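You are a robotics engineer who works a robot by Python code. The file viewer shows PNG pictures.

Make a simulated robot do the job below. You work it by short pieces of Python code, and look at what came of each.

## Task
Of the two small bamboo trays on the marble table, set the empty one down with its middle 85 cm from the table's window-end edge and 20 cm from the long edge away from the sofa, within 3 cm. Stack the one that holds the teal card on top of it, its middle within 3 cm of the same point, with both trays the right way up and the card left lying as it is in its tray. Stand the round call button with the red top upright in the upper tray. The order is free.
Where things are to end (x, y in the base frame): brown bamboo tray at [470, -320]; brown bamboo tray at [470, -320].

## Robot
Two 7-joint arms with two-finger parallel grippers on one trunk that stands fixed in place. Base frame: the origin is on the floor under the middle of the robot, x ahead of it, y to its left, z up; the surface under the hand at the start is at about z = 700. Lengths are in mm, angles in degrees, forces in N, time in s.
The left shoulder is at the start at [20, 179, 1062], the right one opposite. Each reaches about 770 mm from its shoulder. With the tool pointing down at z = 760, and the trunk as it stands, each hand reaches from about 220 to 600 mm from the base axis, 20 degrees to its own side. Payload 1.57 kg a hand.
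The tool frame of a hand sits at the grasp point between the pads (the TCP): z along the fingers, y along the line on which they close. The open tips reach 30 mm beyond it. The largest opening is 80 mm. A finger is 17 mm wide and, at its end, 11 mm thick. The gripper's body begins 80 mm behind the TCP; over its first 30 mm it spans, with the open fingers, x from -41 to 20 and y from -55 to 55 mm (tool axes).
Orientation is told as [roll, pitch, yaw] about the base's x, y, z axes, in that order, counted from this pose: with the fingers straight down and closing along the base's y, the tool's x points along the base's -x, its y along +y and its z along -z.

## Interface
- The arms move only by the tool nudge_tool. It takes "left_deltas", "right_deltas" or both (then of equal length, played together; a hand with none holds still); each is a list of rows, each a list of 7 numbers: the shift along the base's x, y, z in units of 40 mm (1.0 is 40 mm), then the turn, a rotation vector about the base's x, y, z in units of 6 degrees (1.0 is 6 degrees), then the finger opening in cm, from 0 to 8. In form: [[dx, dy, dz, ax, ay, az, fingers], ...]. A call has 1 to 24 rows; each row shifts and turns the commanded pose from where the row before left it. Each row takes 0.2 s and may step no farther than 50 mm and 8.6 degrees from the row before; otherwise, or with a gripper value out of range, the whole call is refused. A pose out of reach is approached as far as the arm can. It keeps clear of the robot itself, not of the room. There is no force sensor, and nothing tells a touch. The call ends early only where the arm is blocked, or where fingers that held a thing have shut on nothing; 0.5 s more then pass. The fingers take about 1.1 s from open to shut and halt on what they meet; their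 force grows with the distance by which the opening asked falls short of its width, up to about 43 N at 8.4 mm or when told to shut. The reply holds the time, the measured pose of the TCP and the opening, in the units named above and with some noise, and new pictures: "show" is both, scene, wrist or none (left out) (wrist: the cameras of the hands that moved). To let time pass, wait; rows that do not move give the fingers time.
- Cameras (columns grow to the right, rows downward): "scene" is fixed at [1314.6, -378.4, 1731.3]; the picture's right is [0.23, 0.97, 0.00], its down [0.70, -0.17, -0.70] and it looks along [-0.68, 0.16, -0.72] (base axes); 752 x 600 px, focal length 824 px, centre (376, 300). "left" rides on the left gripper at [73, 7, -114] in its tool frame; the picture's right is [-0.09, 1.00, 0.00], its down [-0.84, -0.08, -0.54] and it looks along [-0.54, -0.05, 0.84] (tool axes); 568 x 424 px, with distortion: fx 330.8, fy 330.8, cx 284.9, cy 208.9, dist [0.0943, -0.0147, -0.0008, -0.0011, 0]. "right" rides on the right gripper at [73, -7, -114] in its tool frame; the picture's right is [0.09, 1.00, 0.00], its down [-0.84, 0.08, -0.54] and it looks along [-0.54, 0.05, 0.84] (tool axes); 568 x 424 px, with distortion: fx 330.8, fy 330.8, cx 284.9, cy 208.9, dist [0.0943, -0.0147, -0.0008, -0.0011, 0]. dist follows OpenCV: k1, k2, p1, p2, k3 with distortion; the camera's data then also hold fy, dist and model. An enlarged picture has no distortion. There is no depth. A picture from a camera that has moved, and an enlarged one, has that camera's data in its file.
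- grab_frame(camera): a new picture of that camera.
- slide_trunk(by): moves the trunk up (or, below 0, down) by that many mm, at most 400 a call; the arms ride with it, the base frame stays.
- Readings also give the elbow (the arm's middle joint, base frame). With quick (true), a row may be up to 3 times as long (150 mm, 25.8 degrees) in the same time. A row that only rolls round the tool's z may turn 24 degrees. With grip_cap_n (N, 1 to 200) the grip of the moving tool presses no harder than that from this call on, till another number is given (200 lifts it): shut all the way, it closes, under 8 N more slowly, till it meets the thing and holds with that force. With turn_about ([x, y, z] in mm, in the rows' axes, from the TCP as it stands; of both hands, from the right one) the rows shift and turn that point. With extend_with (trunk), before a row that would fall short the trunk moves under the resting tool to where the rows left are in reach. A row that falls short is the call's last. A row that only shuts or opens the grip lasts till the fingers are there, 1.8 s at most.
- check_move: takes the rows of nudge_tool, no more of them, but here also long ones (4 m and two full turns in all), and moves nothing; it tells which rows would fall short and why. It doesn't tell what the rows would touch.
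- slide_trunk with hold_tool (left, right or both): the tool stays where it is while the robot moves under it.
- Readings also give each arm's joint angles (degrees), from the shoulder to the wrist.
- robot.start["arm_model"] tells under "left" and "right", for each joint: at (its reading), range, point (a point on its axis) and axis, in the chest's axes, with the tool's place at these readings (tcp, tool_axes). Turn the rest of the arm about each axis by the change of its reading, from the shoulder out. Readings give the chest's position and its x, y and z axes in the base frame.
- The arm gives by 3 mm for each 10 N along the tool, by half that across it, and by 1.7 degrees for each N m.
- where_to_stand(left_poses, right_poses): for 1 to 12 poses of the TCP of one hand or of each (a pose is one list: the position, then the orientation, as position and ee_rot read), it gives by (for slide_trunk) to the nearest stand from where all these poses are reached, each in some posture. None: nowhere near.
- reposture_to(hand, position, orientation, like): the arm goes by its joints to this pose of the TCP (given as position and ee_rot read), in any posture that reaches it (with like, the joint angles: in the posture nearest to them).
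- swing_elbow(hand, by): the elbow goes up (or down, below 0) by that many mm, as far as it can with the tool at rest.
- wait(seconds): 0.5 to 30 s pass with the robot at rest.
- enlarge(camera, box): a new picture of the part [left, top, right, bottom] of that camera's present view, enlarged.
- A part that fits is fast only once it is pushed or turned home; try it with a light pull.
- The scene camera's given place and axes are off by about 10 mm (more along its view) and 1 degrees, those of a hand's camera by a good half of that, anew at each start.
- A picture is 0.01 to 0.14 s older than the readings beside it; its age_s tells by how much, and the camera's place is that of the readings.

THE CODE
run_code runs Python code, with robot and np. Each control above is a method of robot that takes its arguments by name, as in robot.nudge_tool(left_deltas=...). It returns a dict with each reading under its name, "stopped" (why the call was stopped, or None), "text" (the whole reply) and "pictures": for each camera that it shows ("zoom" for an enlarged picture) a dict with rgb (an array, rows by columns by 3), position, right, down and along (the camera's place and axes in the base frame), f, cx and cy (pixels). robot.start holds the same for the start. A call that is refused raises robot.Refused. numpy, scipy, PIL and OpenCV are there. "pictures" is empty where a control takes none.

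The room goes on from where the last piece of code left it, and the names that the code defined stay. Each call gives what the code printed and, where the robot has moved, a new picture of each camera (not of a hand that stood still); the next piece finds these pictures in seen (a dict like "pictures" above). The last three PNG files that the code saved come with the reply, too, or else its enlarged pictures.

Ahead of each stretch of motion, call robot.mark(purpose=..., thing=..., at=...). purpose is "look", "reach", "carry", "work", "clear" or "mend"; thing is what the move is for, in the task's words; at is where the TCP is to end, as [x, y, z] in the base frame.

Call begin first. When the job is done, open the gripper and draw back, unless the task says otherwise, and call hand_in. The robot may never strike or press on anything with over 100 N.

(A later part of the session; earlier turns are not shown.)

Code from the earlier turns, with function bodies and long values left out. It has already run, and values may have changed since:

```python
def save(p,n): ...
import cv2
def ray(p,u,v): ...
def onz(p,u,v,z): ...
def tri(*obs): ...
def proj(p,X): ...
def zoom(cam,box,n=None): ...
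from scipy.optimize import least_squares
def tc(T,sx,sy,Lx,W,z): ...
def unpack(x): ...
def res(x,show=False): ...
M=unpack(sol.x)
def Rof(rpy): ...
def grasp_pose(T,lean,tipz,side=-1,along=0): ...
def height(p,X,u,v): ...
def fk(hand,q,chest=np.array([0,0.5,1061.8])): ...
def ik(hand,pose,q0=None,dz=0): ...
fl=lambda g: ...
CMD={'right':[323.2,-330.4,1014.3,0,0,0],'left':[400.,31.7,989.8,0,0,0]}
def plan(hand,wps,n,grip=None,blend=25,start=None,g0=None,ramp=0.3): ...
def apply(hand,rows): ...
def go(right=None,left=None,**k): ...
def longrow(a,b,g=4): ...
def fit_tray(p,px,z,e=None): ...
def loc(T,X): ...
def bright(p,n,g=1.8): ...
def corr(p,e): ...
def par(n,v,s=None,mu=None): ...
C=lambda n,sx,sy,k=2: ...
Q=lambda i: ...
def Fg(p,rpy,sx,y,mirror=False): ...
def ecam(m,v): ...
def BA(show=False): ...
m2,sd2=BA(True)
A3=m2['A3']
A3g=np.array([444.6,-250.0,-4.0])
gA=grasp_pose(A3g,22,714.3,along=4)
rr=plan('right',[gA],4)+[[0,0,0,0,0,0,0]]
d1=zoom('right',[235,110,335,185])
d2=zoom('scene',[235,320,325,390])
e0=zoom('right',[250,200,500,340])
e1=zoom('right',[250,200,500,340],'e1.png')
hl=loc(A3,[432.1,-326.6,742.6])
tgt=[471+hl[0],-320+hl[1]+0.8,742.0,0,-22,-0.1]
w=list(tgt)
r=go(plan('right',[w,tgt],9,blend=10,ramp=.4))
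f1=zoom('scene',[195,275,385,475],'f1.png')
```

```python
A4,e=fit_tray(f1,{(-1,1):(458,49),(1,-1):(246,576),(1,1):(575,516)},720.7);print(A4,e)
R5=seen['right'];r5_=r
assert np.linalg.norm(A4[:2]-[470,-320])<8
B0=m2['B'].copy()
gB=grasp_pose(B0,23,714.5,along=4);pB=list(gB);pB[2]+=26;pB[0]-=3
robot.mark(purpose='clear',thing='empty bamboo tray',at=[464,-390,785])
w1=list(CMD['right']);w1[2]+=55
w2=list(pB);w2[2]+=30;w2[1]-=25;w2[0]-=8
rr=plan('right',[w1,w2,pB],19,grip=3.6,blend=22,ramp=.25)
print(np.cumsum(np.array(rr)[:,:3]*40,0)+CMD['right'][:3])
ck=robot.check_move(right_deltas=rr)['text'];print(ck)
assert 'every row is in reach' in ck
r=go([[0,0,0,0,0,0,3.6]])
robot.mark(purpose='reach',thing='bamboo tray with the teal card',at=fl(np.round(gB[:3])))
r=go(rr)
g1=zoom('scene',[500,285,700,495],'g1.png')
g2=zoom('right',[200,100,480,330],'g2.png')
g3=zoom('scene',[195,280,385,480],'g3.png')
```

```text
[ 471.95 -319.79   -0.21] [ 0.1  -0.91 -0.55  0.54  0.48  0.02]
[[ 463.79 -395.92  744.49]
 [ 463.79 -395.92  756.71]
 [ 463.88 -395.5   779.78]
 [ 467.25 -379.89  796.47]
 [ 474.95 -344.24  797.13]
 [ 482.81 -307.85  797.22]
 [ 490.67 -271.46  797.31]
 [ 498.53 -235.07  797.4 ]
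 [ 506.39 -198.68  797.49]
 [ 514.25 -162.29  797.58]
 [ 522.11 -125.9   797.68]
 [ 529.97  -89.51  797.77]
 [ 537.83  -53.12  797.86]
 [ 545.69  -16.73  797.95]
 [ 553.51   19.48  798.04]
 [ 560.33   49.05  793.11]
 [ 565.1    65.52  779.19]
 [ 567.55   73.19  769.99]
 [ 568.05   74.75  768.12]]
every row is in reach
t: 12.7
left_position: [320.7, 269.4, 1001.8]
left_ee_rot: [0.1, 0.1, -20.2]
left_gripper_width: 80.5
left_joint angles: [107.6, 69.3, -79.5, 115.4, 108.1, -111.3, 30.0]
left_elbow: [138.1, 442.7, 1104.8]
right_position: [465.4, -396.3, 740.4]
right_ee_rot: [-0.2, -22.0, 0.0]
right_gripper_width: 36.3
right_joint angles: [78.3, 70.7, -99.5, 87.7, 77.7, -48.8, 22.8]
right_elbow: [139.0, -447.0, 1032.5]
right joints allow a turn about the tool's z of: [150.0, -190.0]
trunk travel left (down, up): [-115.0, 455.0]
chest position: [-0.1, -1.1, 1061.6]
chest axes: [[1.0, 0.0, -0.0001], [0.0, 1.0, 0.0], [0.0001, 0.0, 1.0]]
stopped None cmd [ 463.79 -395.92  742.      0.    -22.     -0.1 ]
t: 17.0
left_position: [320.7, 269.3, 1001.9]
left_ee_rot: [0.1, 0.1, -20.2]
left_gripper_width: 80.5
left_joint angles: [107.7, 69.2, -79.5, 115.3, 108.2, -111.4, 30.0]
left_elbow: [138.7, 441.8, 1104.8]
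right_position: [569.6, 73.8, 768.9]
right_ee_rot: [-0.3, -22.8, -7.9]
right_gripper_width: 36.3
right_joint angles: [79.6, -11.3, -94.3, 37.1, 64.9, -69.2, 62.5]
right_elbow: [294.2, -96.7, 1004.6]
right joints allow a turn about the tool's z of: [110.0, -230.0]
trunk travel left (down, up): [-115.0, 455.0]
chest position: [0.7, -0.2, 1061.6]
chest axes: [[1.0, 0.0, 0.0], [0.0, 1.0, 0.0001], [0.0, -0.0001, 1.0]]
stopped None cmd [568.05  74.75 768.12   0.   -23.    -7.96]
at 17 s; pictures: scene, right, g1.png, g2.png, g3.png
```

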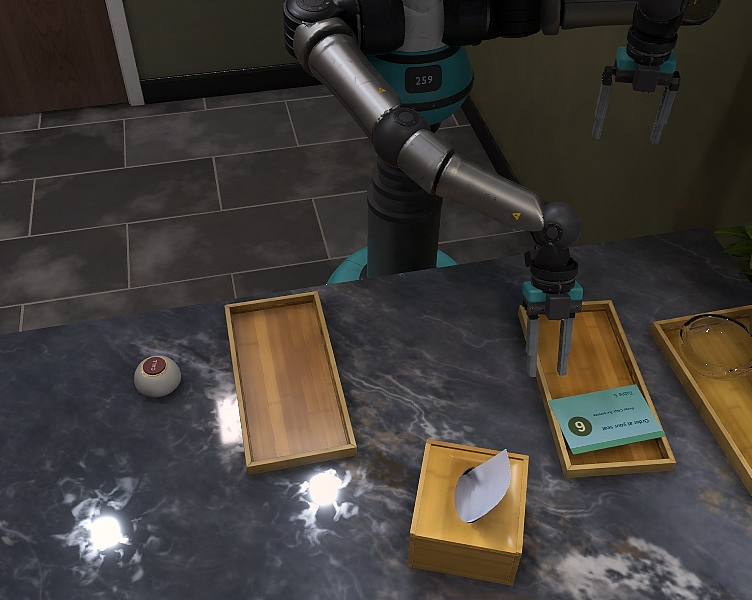

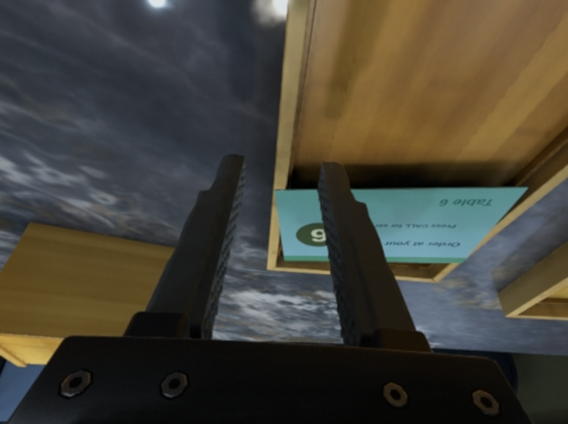

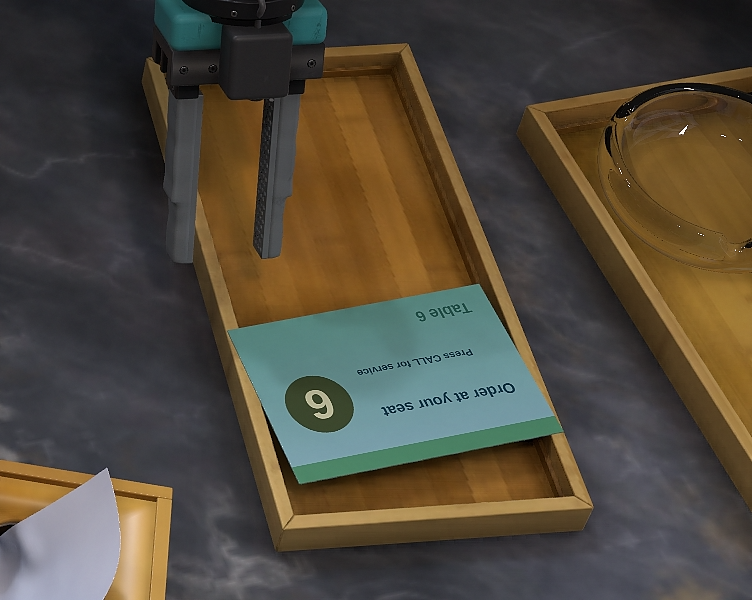

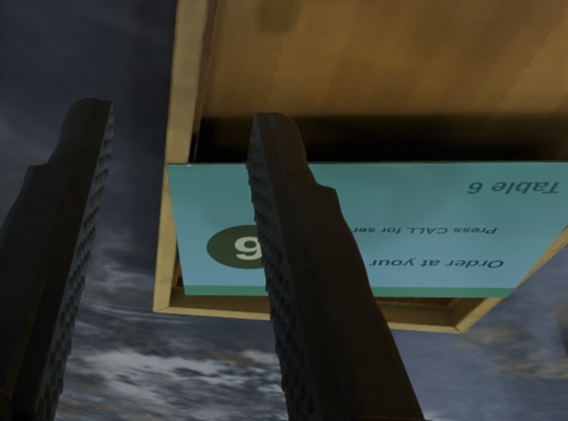

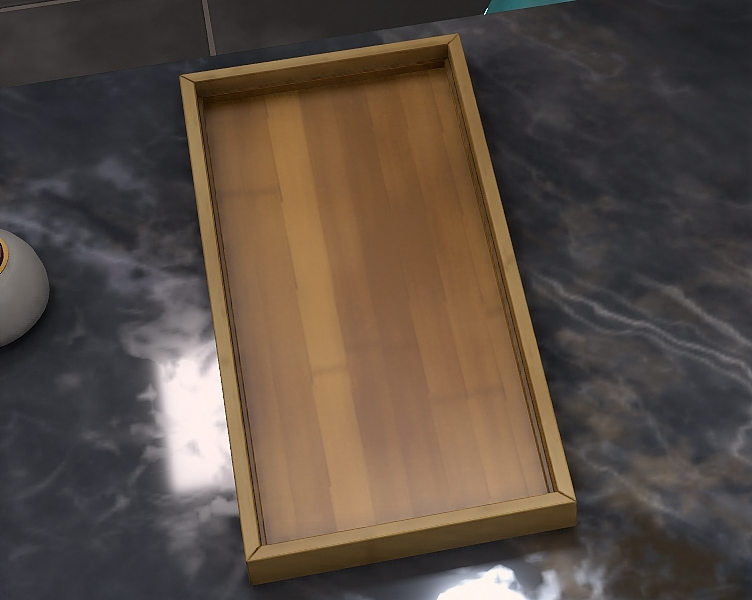

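```python
A5,e=fit_tray(g3,{(-1,-1):(179,75),(-1,1):(459,33),(1,-1):(247,561),(1,1):(577,501)},720.7);print(A5,e)
gc=corr(g2,M['R'])
print([loc(B0,onz(gc,*q,720.7)) for q in [(178,0),(208,0),(153,313),(462,333),(167,164)]])
Rr=Rof(r['right_ee_rot']);pr=np.array(r['right_position'])
print([proj(corr(g1,M['S']),pr+Rr.apply([8,s*18.6,-30])) for s in (-1,1)])
gB=grasp_pose(B0,23,714.5,along=3.5)
r=go(plan('right',[gB],4))
h1=zoom('right',[215,110,355,215]);bright(h1,'h1.png',1.5)
```

```text
[ 471.94 -319.21   -0.17] [ 0.34  0.12 -0.12 -0.11 -0.06  0.36 -0.13 -0.35]
[array([-25.75, -79.95, 720.7 ]), array([-26.56, -72.48, 720.7 ]), array([164.99, -80.09, 720.7 ]), array([163.08,  79.04, 720.7 ]), array([ 41.39, -79.29, 720.7 ])]
[array([191.83, 261.16]), array([259.47, 257.2 ])]
t: 18.1
left_position: [320.7, 269.4, 1001.8]
left_ee_rot: [0.1, 0.1, -20.2]
left_gripper_width: 80.5
left_joint angles: [107.7, 69.2, -79.5, 115.3, 108.2, -111.4, 30.0]
left_elbow: [138.7, 441.8, 1104.8]
right_position: [571.2, 75.2, 742.3]
right_ee_rot: [-0.3, -22.8, -8.0]
right_gripper_width: 36.3
right_joint angles: [76.3, -14.5, -94.4, 29.8, 64.0, -65.7, 59.8]
right_elbow: [287.5, -78.2, 994.0]
right joints allow a turn about the tool's z of: [110.0, -230.0]
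trunk travel left (down, up): [-115.0, 455.0]
chest position: [0.7, -0.2, 1061.6]
chest axes: [[1.0, 0.0, 0.0], [0.0, 1.0, 0.0], [0.0, 0.0, 1.0]]
stopped None cmd [570.56  74.82 742.12   0.   -23.    -7.96]
at 18 s; pictures: scene, right, h1.png
```

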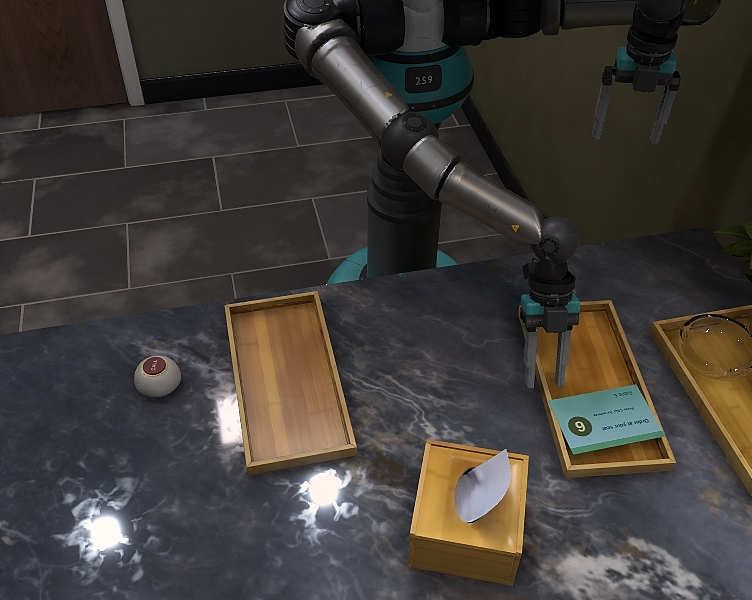

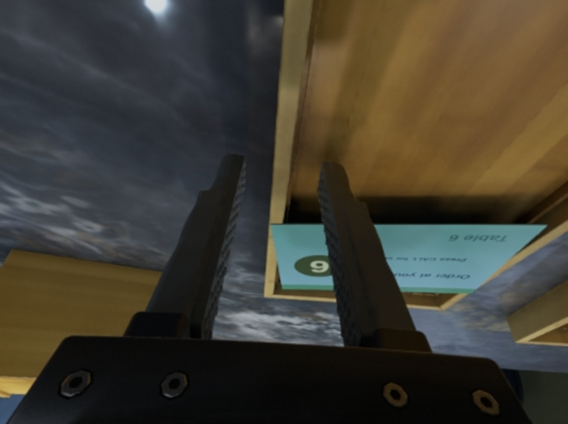

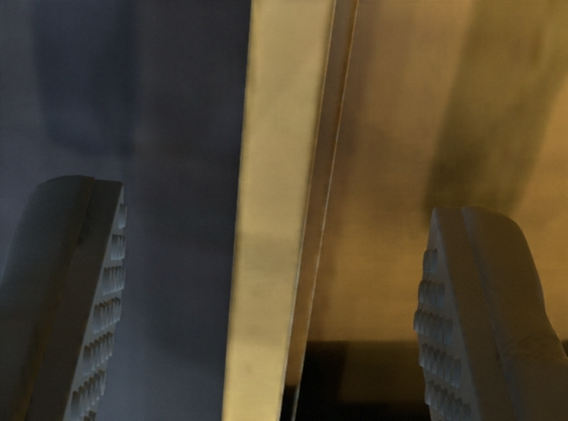

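```python
r=go([[0,0,0,0,0,0,0]]);r6_=r
i0=zoom('right',[250,190,568,340],'i0.png')
assert 6<r['right_gripper_width']<9
robot.mark(purpose='carry',thing='bamboo tray with the teal card',at=[464,-395,763])
w=list(CMD['right']);w[2]+=26;w[0]-=4
r=go(plan('right',[w],7,ramp=.5))
i1=zoom('right',[250,190,568,340],'i1.png')
i2=zoom('scene',[500,275,700,485],'i2.png')
```

```text
t: 18.9
left_position: [320.6, 269.3, 1001.9]
left_ee_rot: [0.1, 0.1, -20.2]
left_gripper_width: 80.5
left_joint angles: [107.7, 69.2, -79.5, 115.3, 108.2, -111.4, 30.0]
left_elbow: [138.7, 441.8, 1104.8]
right_position: [571.3, 75.4, 742.5]
right_ee_rot: [0.0, -22.8, -8.3]
right_gripper_width: 10.4
right_joint angles: [76.3, -14.3, -94.4, 30.1, 63.9, -65.6, 60.2]
right_elbow: [288.2, -80.6, 992.9]
right joints allow a turn about the tool's z of: [110.0, -230.0]
trunk travel left (down, up): [-115.0, 455.0]
chest position: [0.6, -0.3, 1061.6]
chest axes: [[1.0, 0.0, 0.0001], [0.0, 1.0, 0.0001], [-0.0001, -0.0001, 1.0]]
stopped None cmd [570.56  74.82 742.12   0.   -23.    -7.96]
Traceback (most recent call last):
  File "code27", line 3, in <module>
    assert 6<r['right_gripper_width']<9
           ^^^^^^^^^^^^^^^^^^^^^^^^^^^^
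AssertionError
at 19 s; pictures: scene, right, i0.png
```

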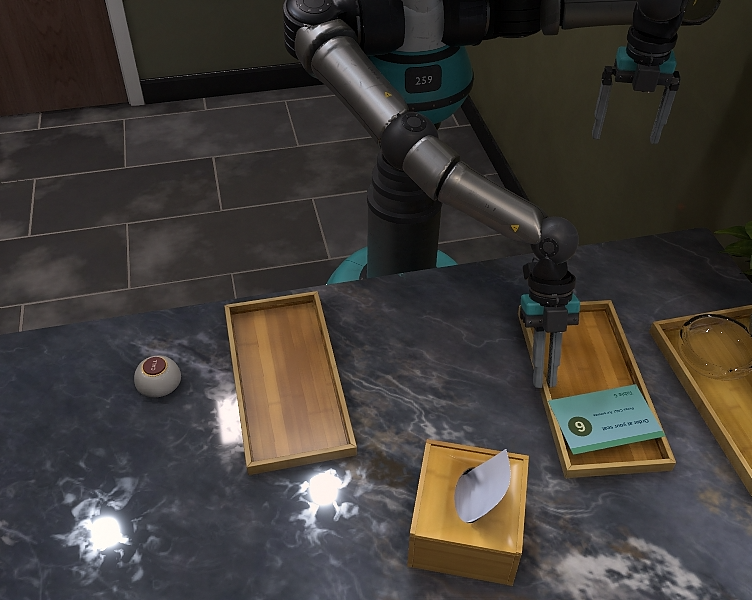

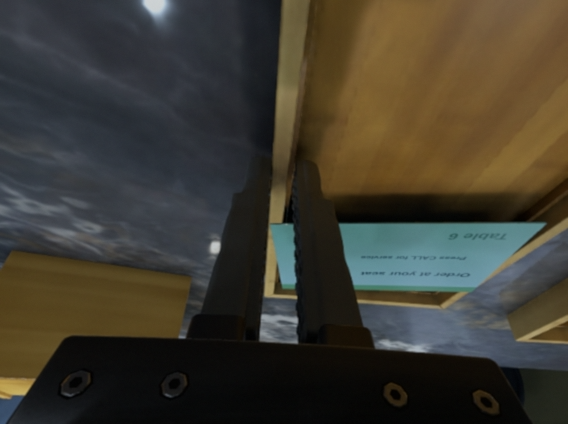

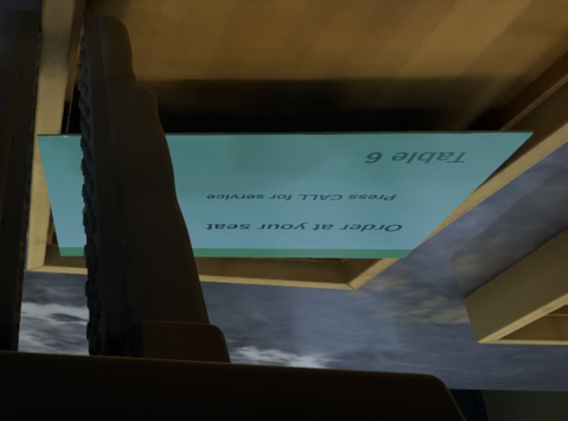

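```python
j1=zoom('right',[235,110,335,185]);bright(j1,'j1.png',1.5)
j2=zoom('left',[200,240,300,320]);bright(j2,'j2.png',1.5)
```

```text
at 19 s; pictures: j1.png, j2.png
```

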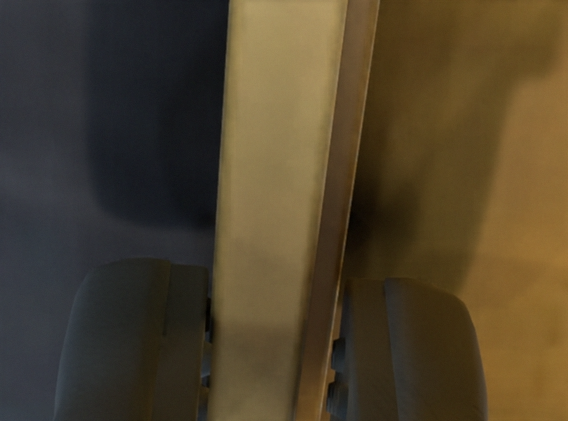

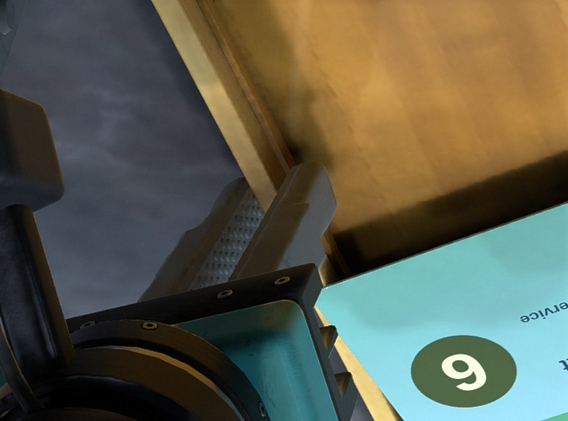

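```python
w=list(CMD['right']);w[2]+=1.8;w[1]-=0.8
robot.mark(purpose='mend',thing='bamboo tray with the teal card',at=fl(np.round(w[:3])))
r=go([[0,0,0,0,0,0,1.8]]+plan('right',[w],2,grip=1.8))
if r['right_position'][2]>743.3:
    r=go([[0,0,0,0,0,0,0]]);r6_=r
j1=zoom('right',[235,110,335,185]);bright(j1,'j1.png',1.5)
i0=zoom('right',[250,190,568,340],'i0.png')
j3=zoom('scene',[500,285,700,495],'j3.png')
```

```text
t: 20.0
left_position: [320.7, 269.4, 1001.8]
left_ee_rot: [0.1, 0.1, -20.2]
left_gripper_width: 80.5
left_joint angles: [107.7, 69.2, -79.5, 115.3, 108.2, -111.4, 30.0]
left_elbow: [138.7, 441.8, 1104.8]
right_position: [571.4, 74.6, 742.9]
right_ee_rot: [0.1, -22.7, -7.9]
right_gripper_width: 18.6
right_joint angles: [76.5, -13.3, -94.3, 31.7, 63.9, -65.7, 60.3]
right_elbow: [289.0, -82.2, 996.8]
right joints allow a turn about the tool's z of: [110.0, -230.0]
trunk travel left (down, up): [-115.0, 455.0]
chest position: [0.7, -0.2, 1061.6]
chest axes: [[1.0, 0.0, 0.0], [0.0, 1.0, 0.0], [0.0, 0.0, 1.0]]
stopped None cmd [570.56  74.02 743.92   0.   -23.    -7.96]
at 20 s; pictures: scene, right, j1.png, i0.png, j3.png
```

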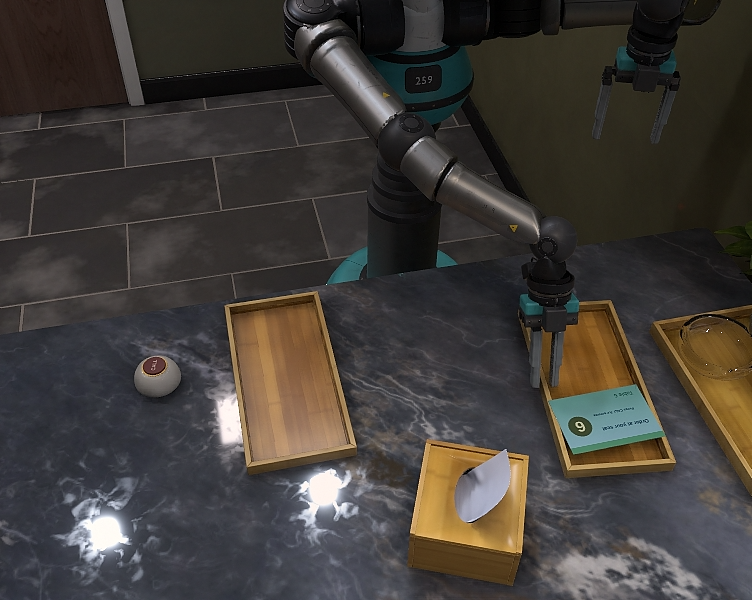

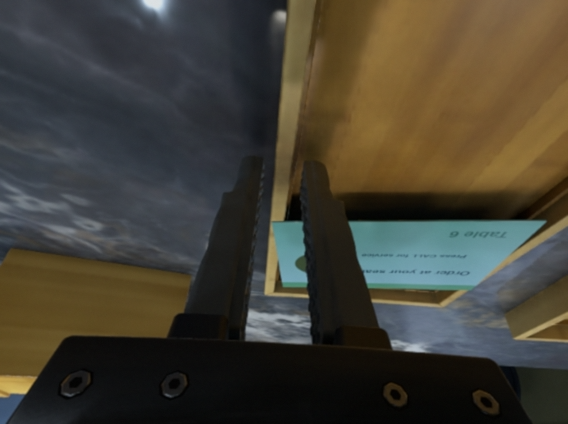

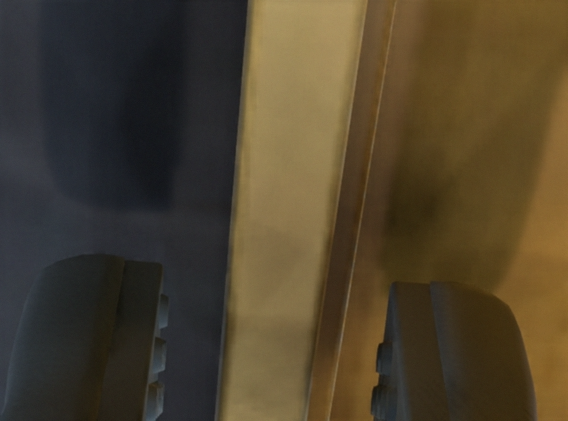

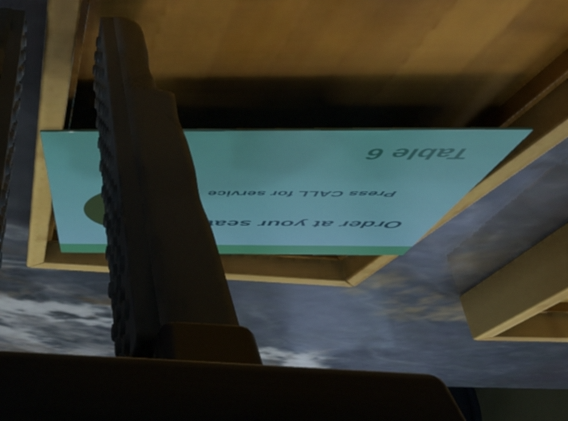

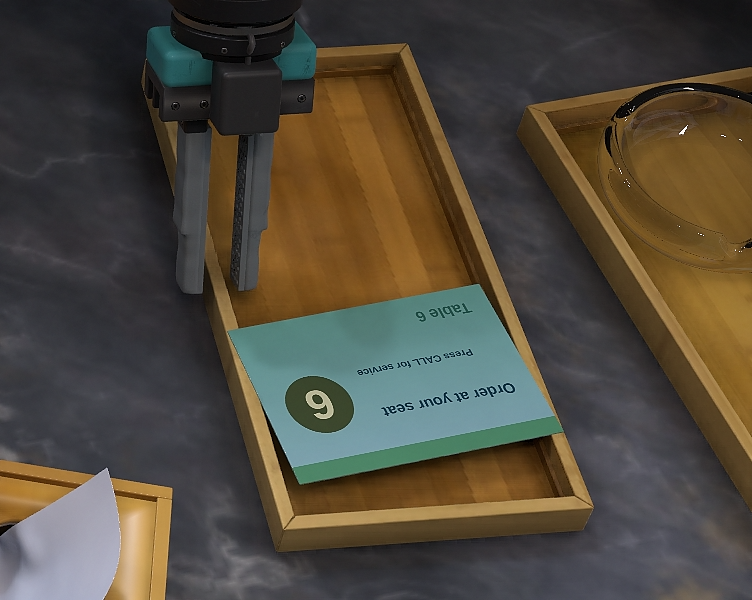

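```python
r=go([[0,0,1.0/40,0,0,0,1.8],[0,0,0,0,0,0,1.8],[0,0,0,0,0,0,0]]);r6_=r
j1=zoom('right',[235,110,335,185]);bright(j1,'j1.png',1.5)
i0=zoom('right',[250,190,568,340],'i0.png')
j3=zoom('scene',[500,285,700,495],'j3.png')
```

```text
t: 20.9
left_position: [320.6, 269.4, 1001.9]
left_ee_rot: [0.1, 0.1, -20.2]
left_gripper_width: 80.5
left_joint angles: [107.7, 69.2, -79.5, 115.3, 108.2, -111.4, 30.0]
left_elbow: [138.7, 441.8, 1104.8]
right_position: [571.4, 73.6, 746.6]
right_ee_rot: [0.1, -22.7, -7.9]
right_gripper_width: 7.5
right_joint angles: [76.8, -13.1, -94.2, 32.1, 63.9, -66.0, 60.4]
right_elbow: [286.3, -87.1, 994.8]
right joints allow a turn about the tool's z of: [110.0, -230.0]
trunk travel left (down, up): [-115.0, 455.0]
chest position: [0.7, -0.2, 1061.6]
chest axes: [[1.0, 0.0, 0.0001], [0.0, 1.0, 0.0], [-0.0001, 0.0, 1.0]]
stopped None cmd [570.56  74.02 744.92   0.   -23.    -7.96]
at 21 s; pictures: scene, right, j1.png, i0.png, j3.png
```

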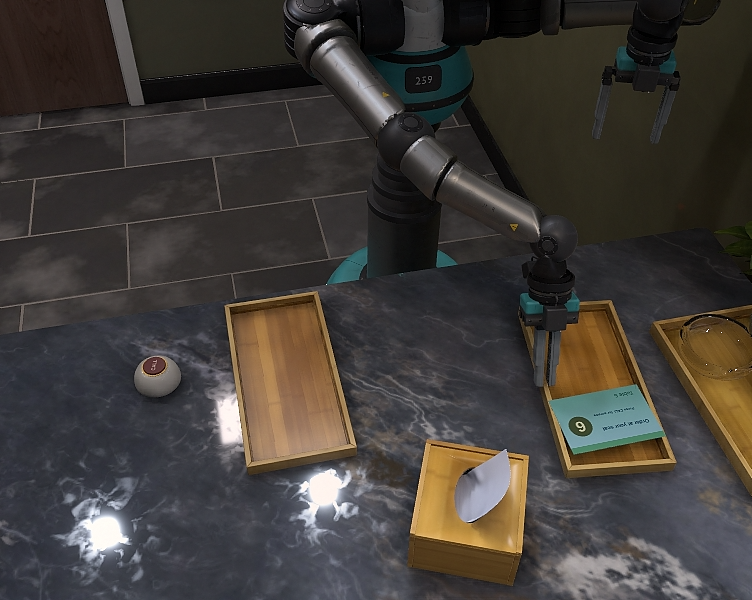

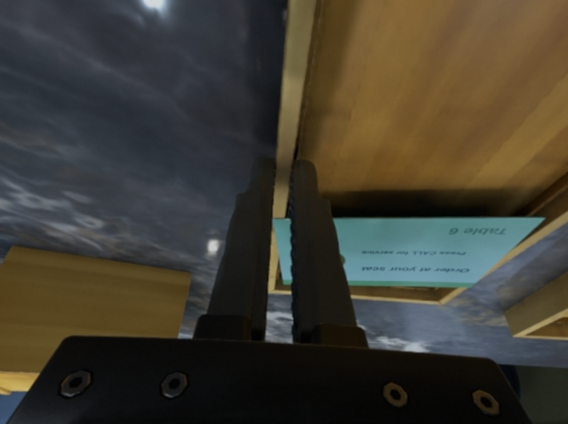

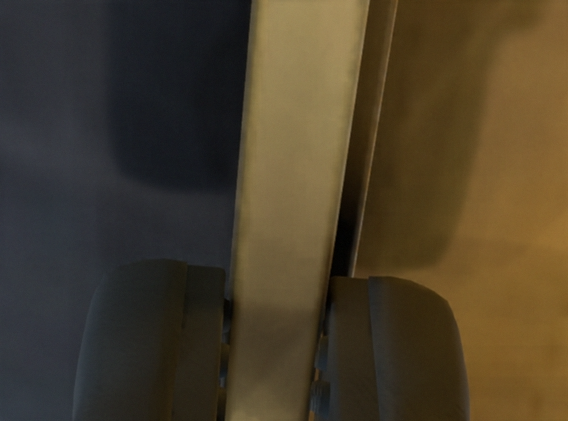

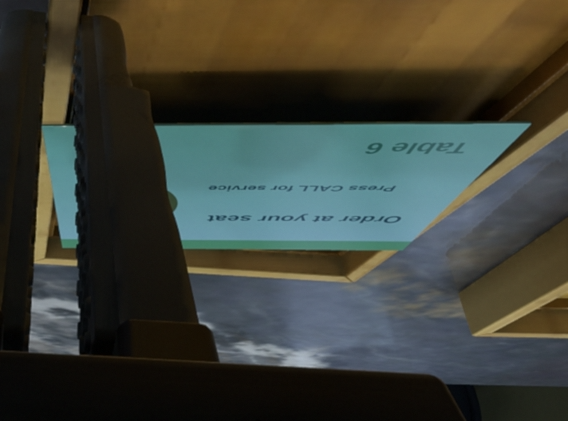

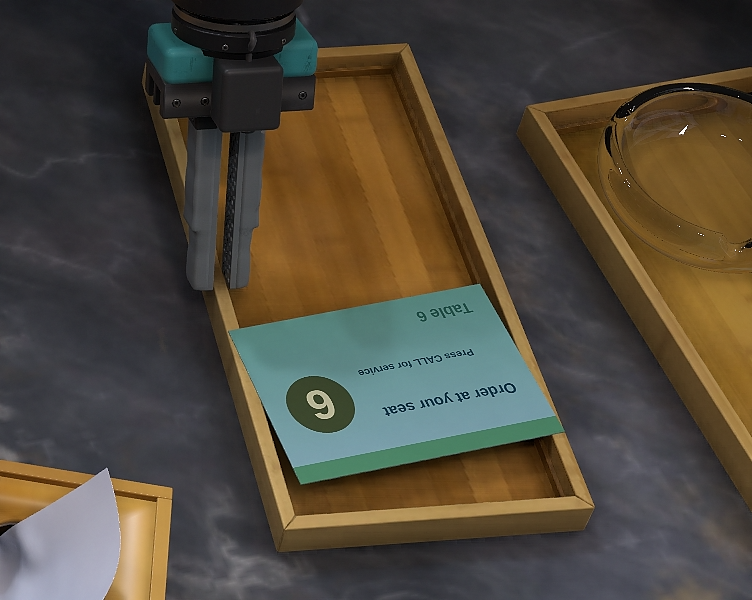

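```python
robot.mark(purpose='carry',thing='bamboo tray with the teal card',at=[464,-395,767])
w=list(CMD['right']);w[2]+=17;w[0]-=3
r=go(plan('right',[w],6,ramp=.5))
i1=zoom('right',[250,190,568,340],'i1.png')
j4=zoom('right',[235,110,335,185]);bright(j4,'j4.png',1.5)
i2=zoom('scene',[500,285,700,495],'i2.png')
def shift(a,b,u,v,h=18,s=14):
    A=cv2.cvtColor(np.asarray(a['rgb']).astype(np.uint8),cv2.COLOR_RGB2GRAY);B=cv2.cvtColor(np.asarray(b['rgb']).astype(np.uint8),cv2.COLOR_RGB2GRAY)
    up_=lambda I:cv2.resize(I,None,fx=4,fy=4,interpolation=cv2.INTER_CUBIC)
    c=cv2.matchTemplate(up_(B[v-h-s:v+h+s,u-h-s:u+h+s]),up_(A[v-h:v+h,u-h:u+h]),cv2.TM_CCOEFF_NORMED);_,mx,_,l=cv2.minMaxLoc(c)
    return np.array(l)/4-s,round(mx,2)
print(shift(i0,i1,420,145),shift(i0,i1,355,255),shift(i0,i1,230,215),'first tray',shift(e0,e1,432,270))
```

```text
t: 22.2
left_position: [320.8, 269.5, 1001.8]
left_ee_rot: [0.1, 0.1, -20.2]
left_gripper_width: 80.5
left_joint angles: [107.7, 69.2, -79.5, 115.3, 108.2, -111.4, 30.0]
left_elbow: [138.7, 441.8, 1104.8]
right_position: [566.9, 72.9, 762.2]
right_ee_rot: [-0.4, -22.7, -7.6]
right_gripper_width: 7.5
right_joint angles: [78.6, -10.7, -93.7, 38.0, 63.6, -69.1, 62.9]
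right_elbow: [297.1, -95.8, 1004.5]
right joints allow a turn about the tool's z of: [110.0, -230.0]
trunk travel left (down, up): [-115.0, 455.0]
chest position: [0.9, -0.1, 1061.6]
chest axes: [[1.0, 0.0, -0.0002], [0.0, 1.0, -0.0001], [0.0002, 0.0001, 1.0]]
stopped None cmd [567.56  74.02 761.92   0.   -23.    -7.96]
(array([ -4.25, -10.  ]), 0.96) (array([-4.5, -9.5]), 0.99) (array([-1.25, -5.75]), 0.97) first tray (array([-1.5, -2.5]), 0.97)
at 22 s; pictures: scene, right, i1.png, j4.png, i2.png
```

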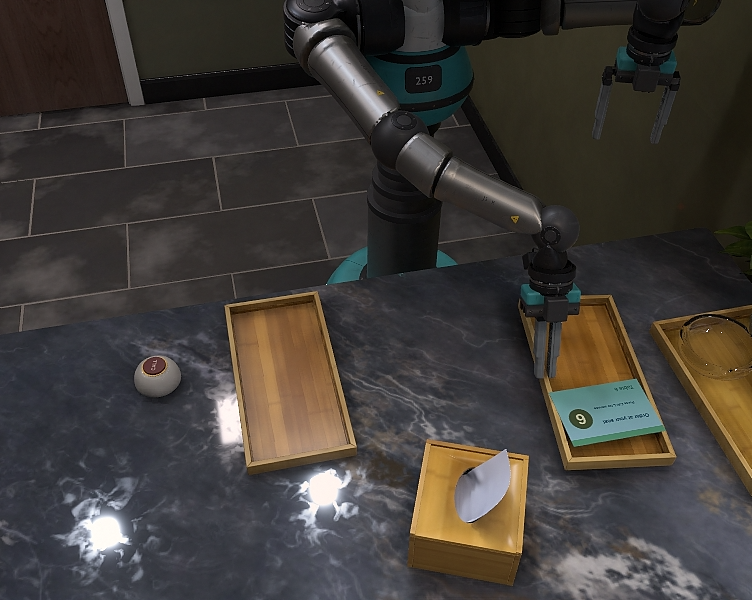

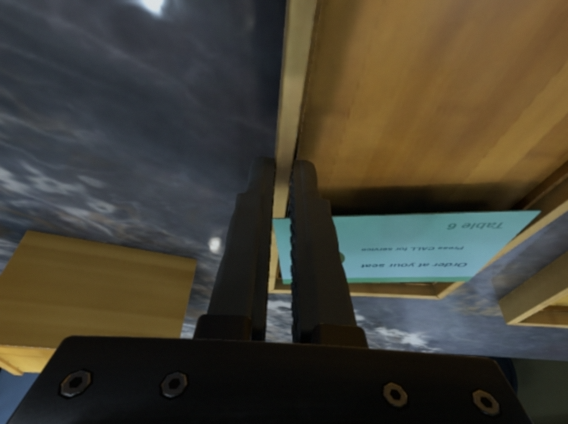

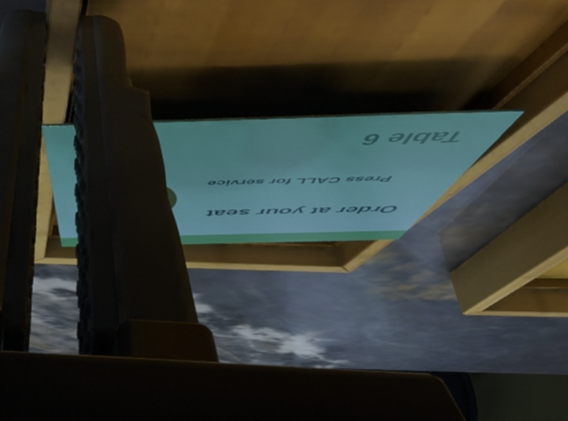

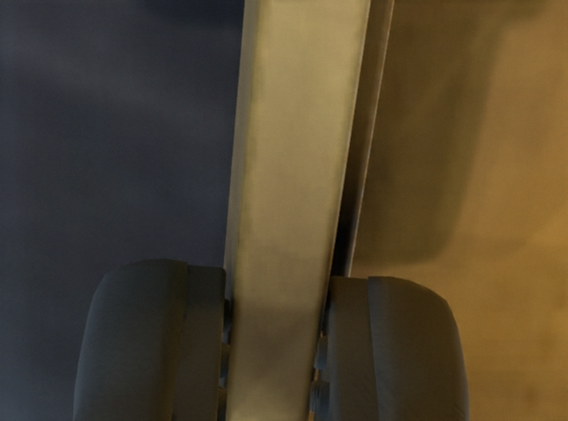

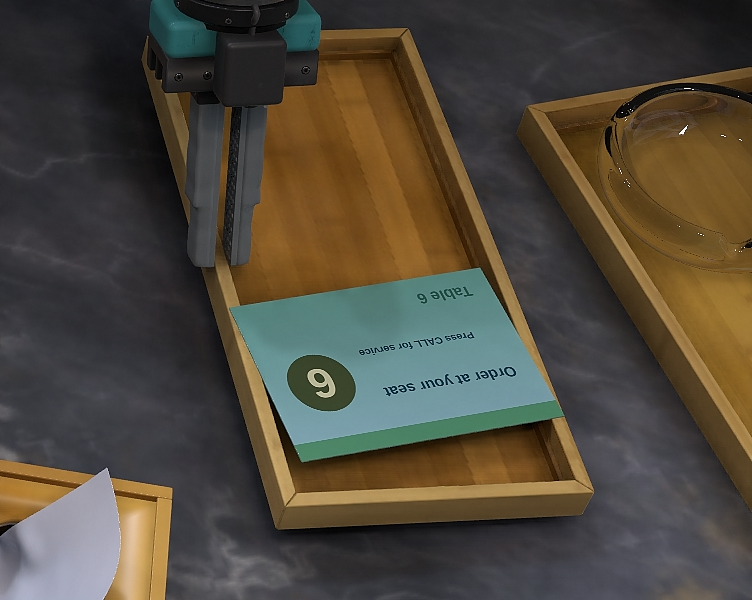

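```python
rw=robot.wait(seconds=1.5);print(rw['right_position'],rw['right_ee_rot'],rw['right_gripper_width'])
i3=zoom('right',[250,190,568,340],'i3.png')
print(shift(i1,i3,420,135),shift(i1,i3,350,245),shift(i1,i3,230,210))
```

```text
[567.0, 73.1, 762.2] [-0.3, -22.7, -7.7] 7.5
(array([ 0.  , -0.25]), 0.99) (array([ 0.  , -0.25]), 1.0) (array([ 0.  , -0.25]), 0.99)
at 24 s; pictures: scene, i3.png
```

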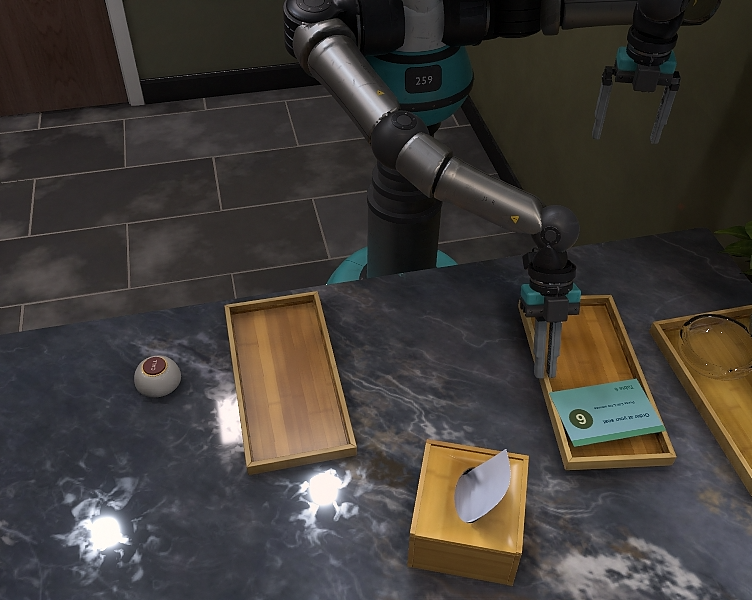

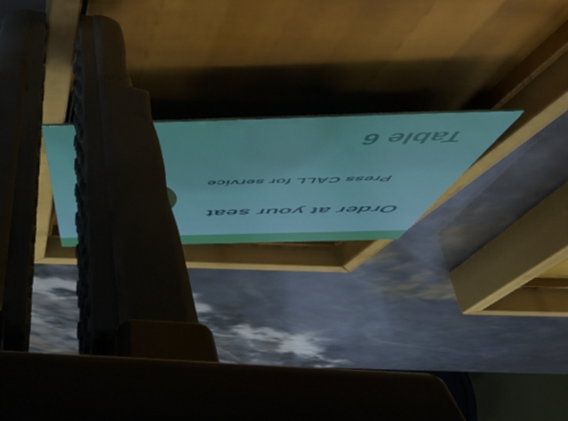

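```python
hB=loc(B0+[0,.4,0],[571.4,73.6,746.6]);print(hB)
def handB(T,z,roll=2.3):
    R=Rof([0,0,T[2]])*Rof([roll,0,0])*Rof([0,-23,0])
    p=np.array([T[0],T[1],0])+Rof([0,0,T[2]]).apply([hB[0],hB[1]-1.3*roll/2.3,z])
    return fl(np.r_[p,R.as_euler('xyz',degrees=True)])
w1=handB([500,20,-4],772);w2=handB([478,-115,-1],781)
rr=plan('right',[w1,w2],18,blend=60,ramp=.4)
# clearance of the tray from the tissue box along the way
box=np.array([[690,-152.6],[746.3,-25],[878,-82],[822,-210]])
p=np.array(CMD['right'][:3]);yaw=CMD['right'][5];cl=[]
for q in rr:
    p=p+np.array(q[:3])*40;yaw+=q[5]*6;c=p-Rof([0,0,yaw]).apply(hB);T=[c[0],c[1],yaw]
    pts=[loc(T,[*(box[0]+t*(box[1]-box[0])),0])[:2] for t in np.linspace(0,1,20)]
    cl.append(min(np.linalg.norm(np.maximum(np.abs(x)-[165,80],0)) for x in pts))
print(np.round(cl));ck=robot.check_move(right_deltas=rr)['text'];print(ck)
assert min(cl)>25 and 'every row' in ck
r=go(rr)
i4=zoom('right',[250,190,568,340],'i4.png')
print(shift(i1,i4,420,135),shift(i1,i4,350,245),shift(i1,i4,230,210))
k1=zoom('scene',[200,250,540,500],'k1.png')
```

```text
[ -7.16 -77.49 746.6 ]
[73. 69. 63. 55. 48. 48. 52. 54. 55. 53. 49. 44. 42. 44. 46. 47. 48. 48.]
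every row is in reach
t: 27.5
left_position: [320.8, 269.4, 1001.8]
left_ee_rot: [0.1, 0.1, -20.2]
left_gripper_width: 80.5
left_joint angles: [107.6, 69.3, -79.5, 115.4, 108.1, -111.3, 30.0]
left_elbow: [139.1, 443.7, 1103.1]
right_position: [469.9, -193.4, 780.2]
right_ee_rot: [2.5, -23.1, -1.8]
right_gripper_width: 7.5
right_joint angles: [83.7, 53.6, -99.4, 107.3, 62.2, -63.5, 63.0]
right_elbow: [213.8, -398.0, 1037.3]
right joints allow a turn about the tool's z of: [110.0, -250.0]
trunk travel left (down, up): [-115.0, 455.0]
chest position: [0.9, 0.8, 1061.7]
chest axes: [[1.0, 0.0, -0.0002], [0.0, 1.0, 0.0], [0.0002, 0.0, 1.0]]
stopped None cmd [ 469.46 -193.65  781.      2.5   -22.98   -1.98]
(array([-2.75, -3.75]), 0.98) (array([-3. , -3.5]), 0.99) (array([-1.25, -2.25]), 0.98)
at 28 s; pictures: scene, right, i4.png, k1.png
```

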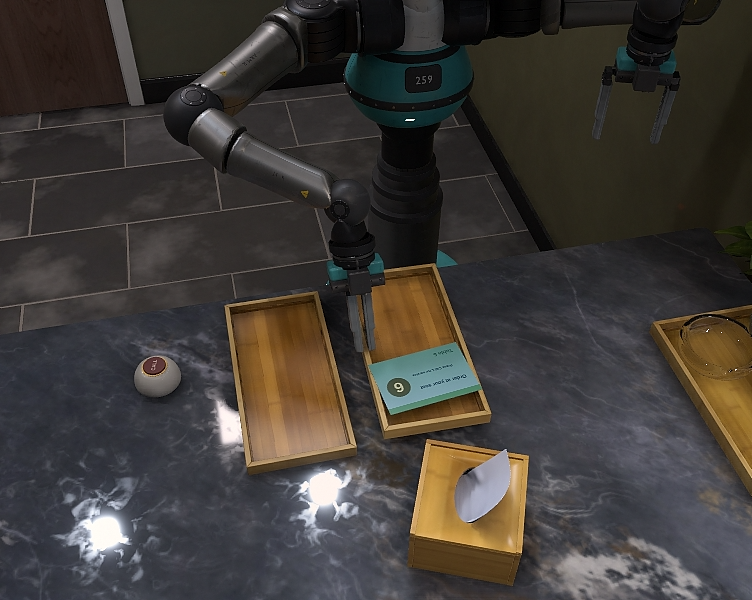

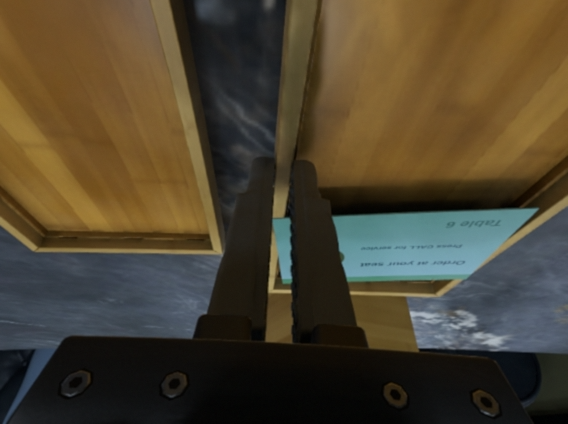

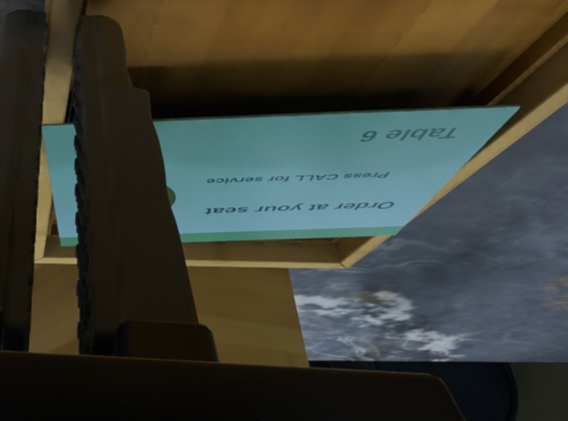

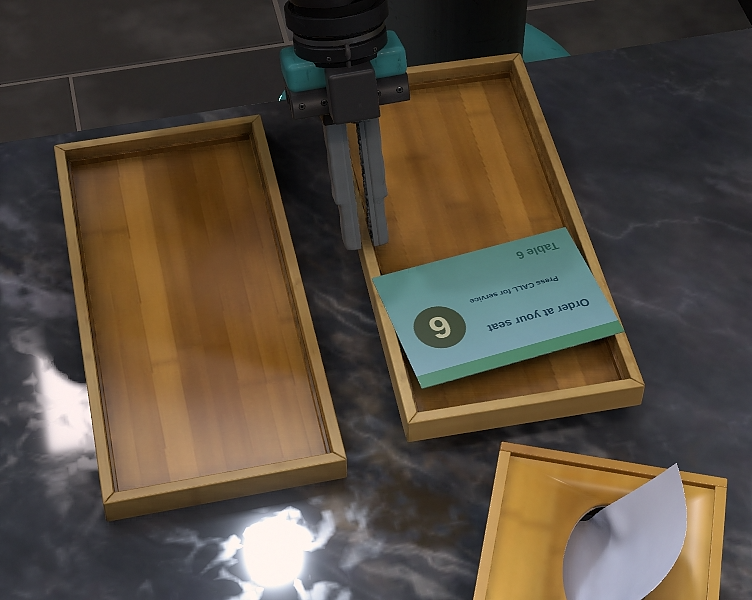

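```python
def tc6(T,sx,sy,dz=0): return np.array(T[:3])+Rof(T[3:]).apply([sx*M['Lx']/2,sy*M['W']/2,dz])
def fit6(obs,T0_):
    cs=[(corr(p,M[c]),k,uv,(824.2 if c=='S' else 330.8/2)/p['f']) for c,p,k,uv in obs]
    f=lambda T:np.concatenate([(proj(pc,tc6(T,*k))-uv)*w for pc,k,uv,w in cs])
    s=least_squares(f,T0_);return s.x,s.fun
T,e=fit6([('S',k1,(-1,1),(521,53)),('S',k1,(1,-1),(407,421)),('S',k1,(1,1),(644,384)),('R',i4,(1,-1),(34,263)),('R',i4,(1,1),(348,268))],[478,-115,755,0,0,-1]);print(T,e)
print('lower',fit_tray(k1,{(-1,-1):(54,145),(-1,1):(260,114),(1,-1):(105,502),(1,1):(347,458)},720.7)[0])
w1=handB([472,-270,-.2],782,3.2);w2=handB(A5,775,3.3)
rr=plan('right',[w1,w2],14,blend=40,ramp=.5)
r=go(rr)
i5=zoom('right',[250,190,568,340],'i5.png')
print(shift(i1,i5,420,135),shift(i1,i5,350,245),shift(i1,i5,230,210))
k2=zoom('scene',[195,275,385,475],'k2.png')
k3=zoom('scene',[235,400,365,480],'k3.png')
```

```text
[ 477.56 -115.06  753.72   -0.64   -0.42   -1.5 ] [ 0.05  0.    0.57 -0.07  0.52  0.08 -1.97 -0.11  0.69 -0.22]
lower [ 471.21 -319.     -0.11]
t: 30.8
left_position: [320.8, 269.3, 1001.8]
left_ee_rot: [0.1, 0.1, -20.2]
left_gripper_width: 80.5
left_joint angles: [107.6, 69.3, -79.5, 115.5, 108.0, -111.2, 30.0]
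left_elbow: [139.1, 443.7, 1103.1]
right_position: [463.5, -399.6, 775.9]
right_ee_rot: [3.3, -23.0, -1.6]
right_gripper_width: 7.5
right_joint angles: [81.1, 73.7, -97.2, 88.8, 83.3, -51.3, 18.7]
right_elbow: [127.7, -452.1, 1042.5]
right joints allow a turn about the tool's z of: [150.0, -190.0]
trunk travel left (down, up): [-115.0, 455.0]
chest position: [0.8, 0.7, 1062.2]
chest axes: [[1.0, 0.0, -0.0002], [0.0, 1.0, 0.0001], [0.0002, -0.0001, 1.0]]
stopped None cmd [ 464.54 -398.54  775.      3.58  -22.96   -1.57]
(array([-3.75, -4.5 ]), 0.96) (array([-3.75, -4.5 ]), 0.98) (array([-2.  , -2.75]), 0.98)
at 31 s; pictures: scene, right, i5.png, k2.png, k3.png
```

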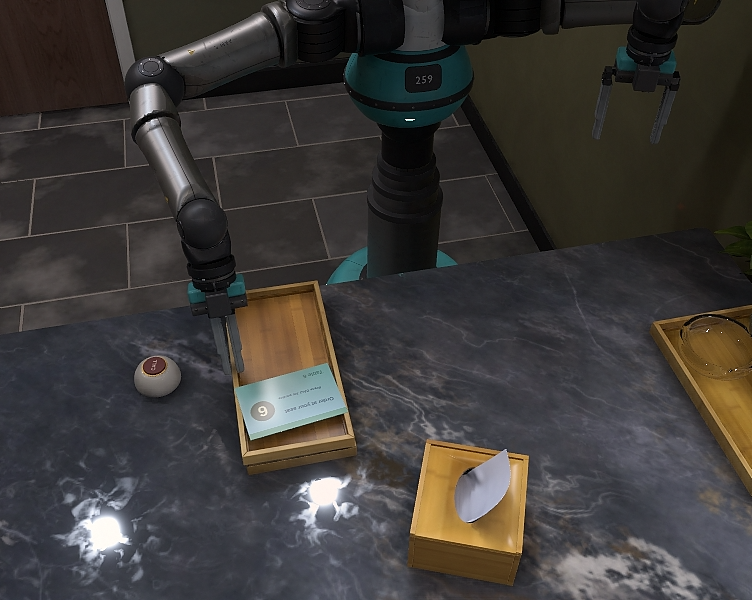

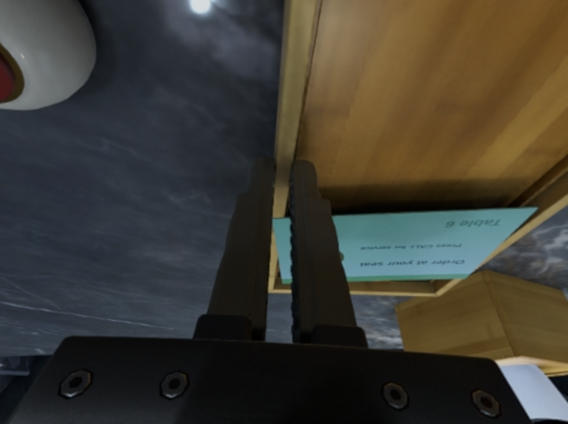

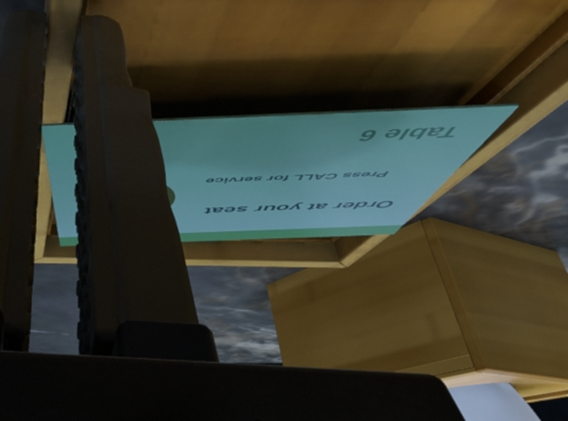

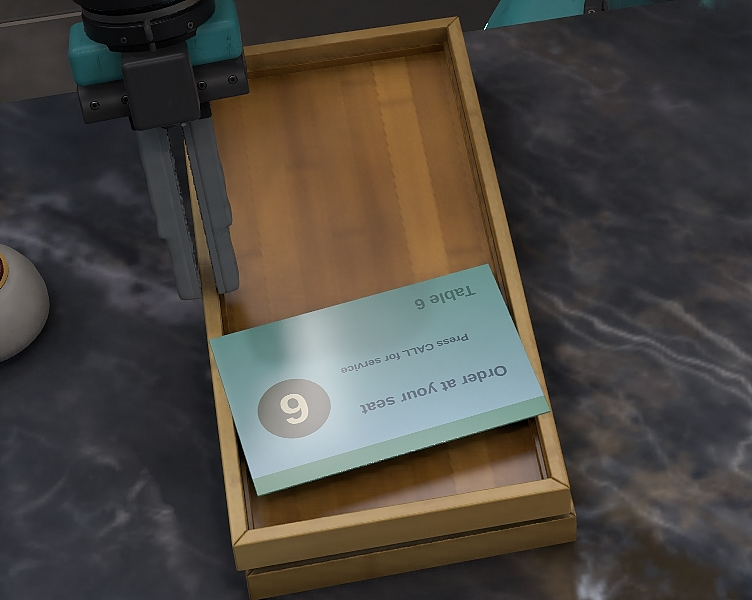

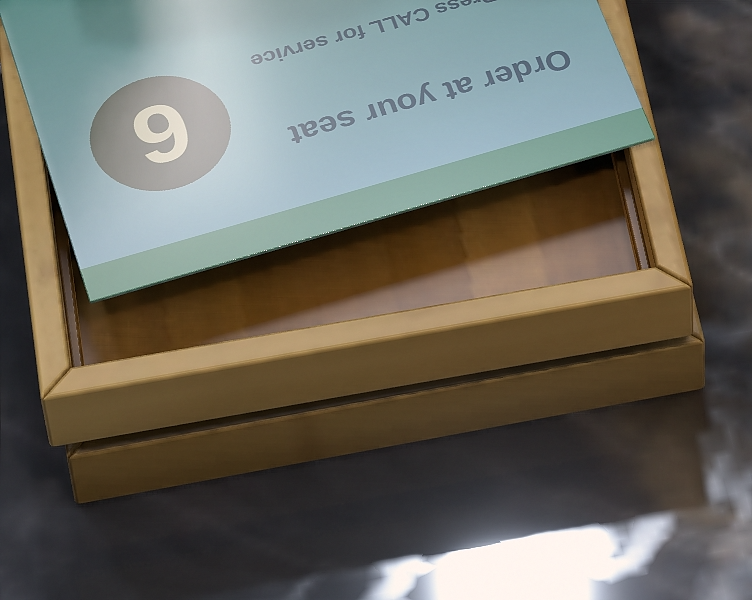

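```python
px={(-1,1):(458,16),(1,-1):(233,544),(1,1):(570,486)}
for z in (747,749,751): print(z,fit_tray(k2,px,z))
T,e=fit6([('S',k2,k,v) for k,v in px.items()]+[('R',i5,(1,-1),(34,263)),('R',i5,(1,1),(347,267))],[472,-320,750,0,0,0]);print(T,e)
kc=corr(k3,M['S'])
print('lower',onz(kc,68,459,720.7),onz(kc,705,341,720.7))
print('upper',onz(kc,43,400,749.5),onz(kc,693,286,749.5))
print(onz(corr(k2,M['S']),458,16,748.5),onz(corr(g3,M['S']),459,33,720.7))
rc=corr(seen['right'],M['R']);R7=seen['right']
print(onz(rc,285,0,749.5),onz(rc,277,140,749.5),onz(corr(i5,M['R']),34,263,749.5))
rc=corr(R5,M['R'])
print(onz(rc,287,0,720.7),onz(rc,278,140,720.7),onz(rc,268,298,720.7))
k4=zoom('right',[230,0,350,170]);bright(k4,'k4.png',1.6)
k5=zoom('left',[0,100,200,400],'k5.png')
```

```text
747 (array([ 471.41, -320.77,   -0.86]), array([-0.04, -0.32,  0.44, -0.03, -0.42,  0.31]))
749 (array([ 472.9 , -320.92,   -0.86]), array([-0.01, -1.02,  0.08,  0.27, -0.07,  0.45]))
751 (array([ 474.39, -321.07,   -0.85]), array([ 0.02, -1.72, -0.28,  0.56,  0.27,  0.59]))
[ 474.16 -320.68  750.11   -0.09   -0.25   -0.76] [ 0.09 -0.    0.36  0.07  0.48  0.04 -1.79  0.07  0.72 -0.17]
lower [ 636.63 -400.29  720.7 ] [ 636.9  -239.68  720.7 ]
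upper [ 637.87 -403.62  749.5 ] [ 639.58 -243.17  749.5 ]
[ 310.02 -238.33  748.5 ] [ 307.88 -238.45  720.7 ]
[ 398.72 -401.93  749.5 ] [ 453.07 -401.55  749.5 ] [ 641.03 -399.77  749.5 ]
[ 397.78 -400.99  720.7 ] [ 450.26 -400.71  720.7 ] [ 636.77 -399.1   720.7 ]
at 31 s; pictures: k4.png, k5.png
```

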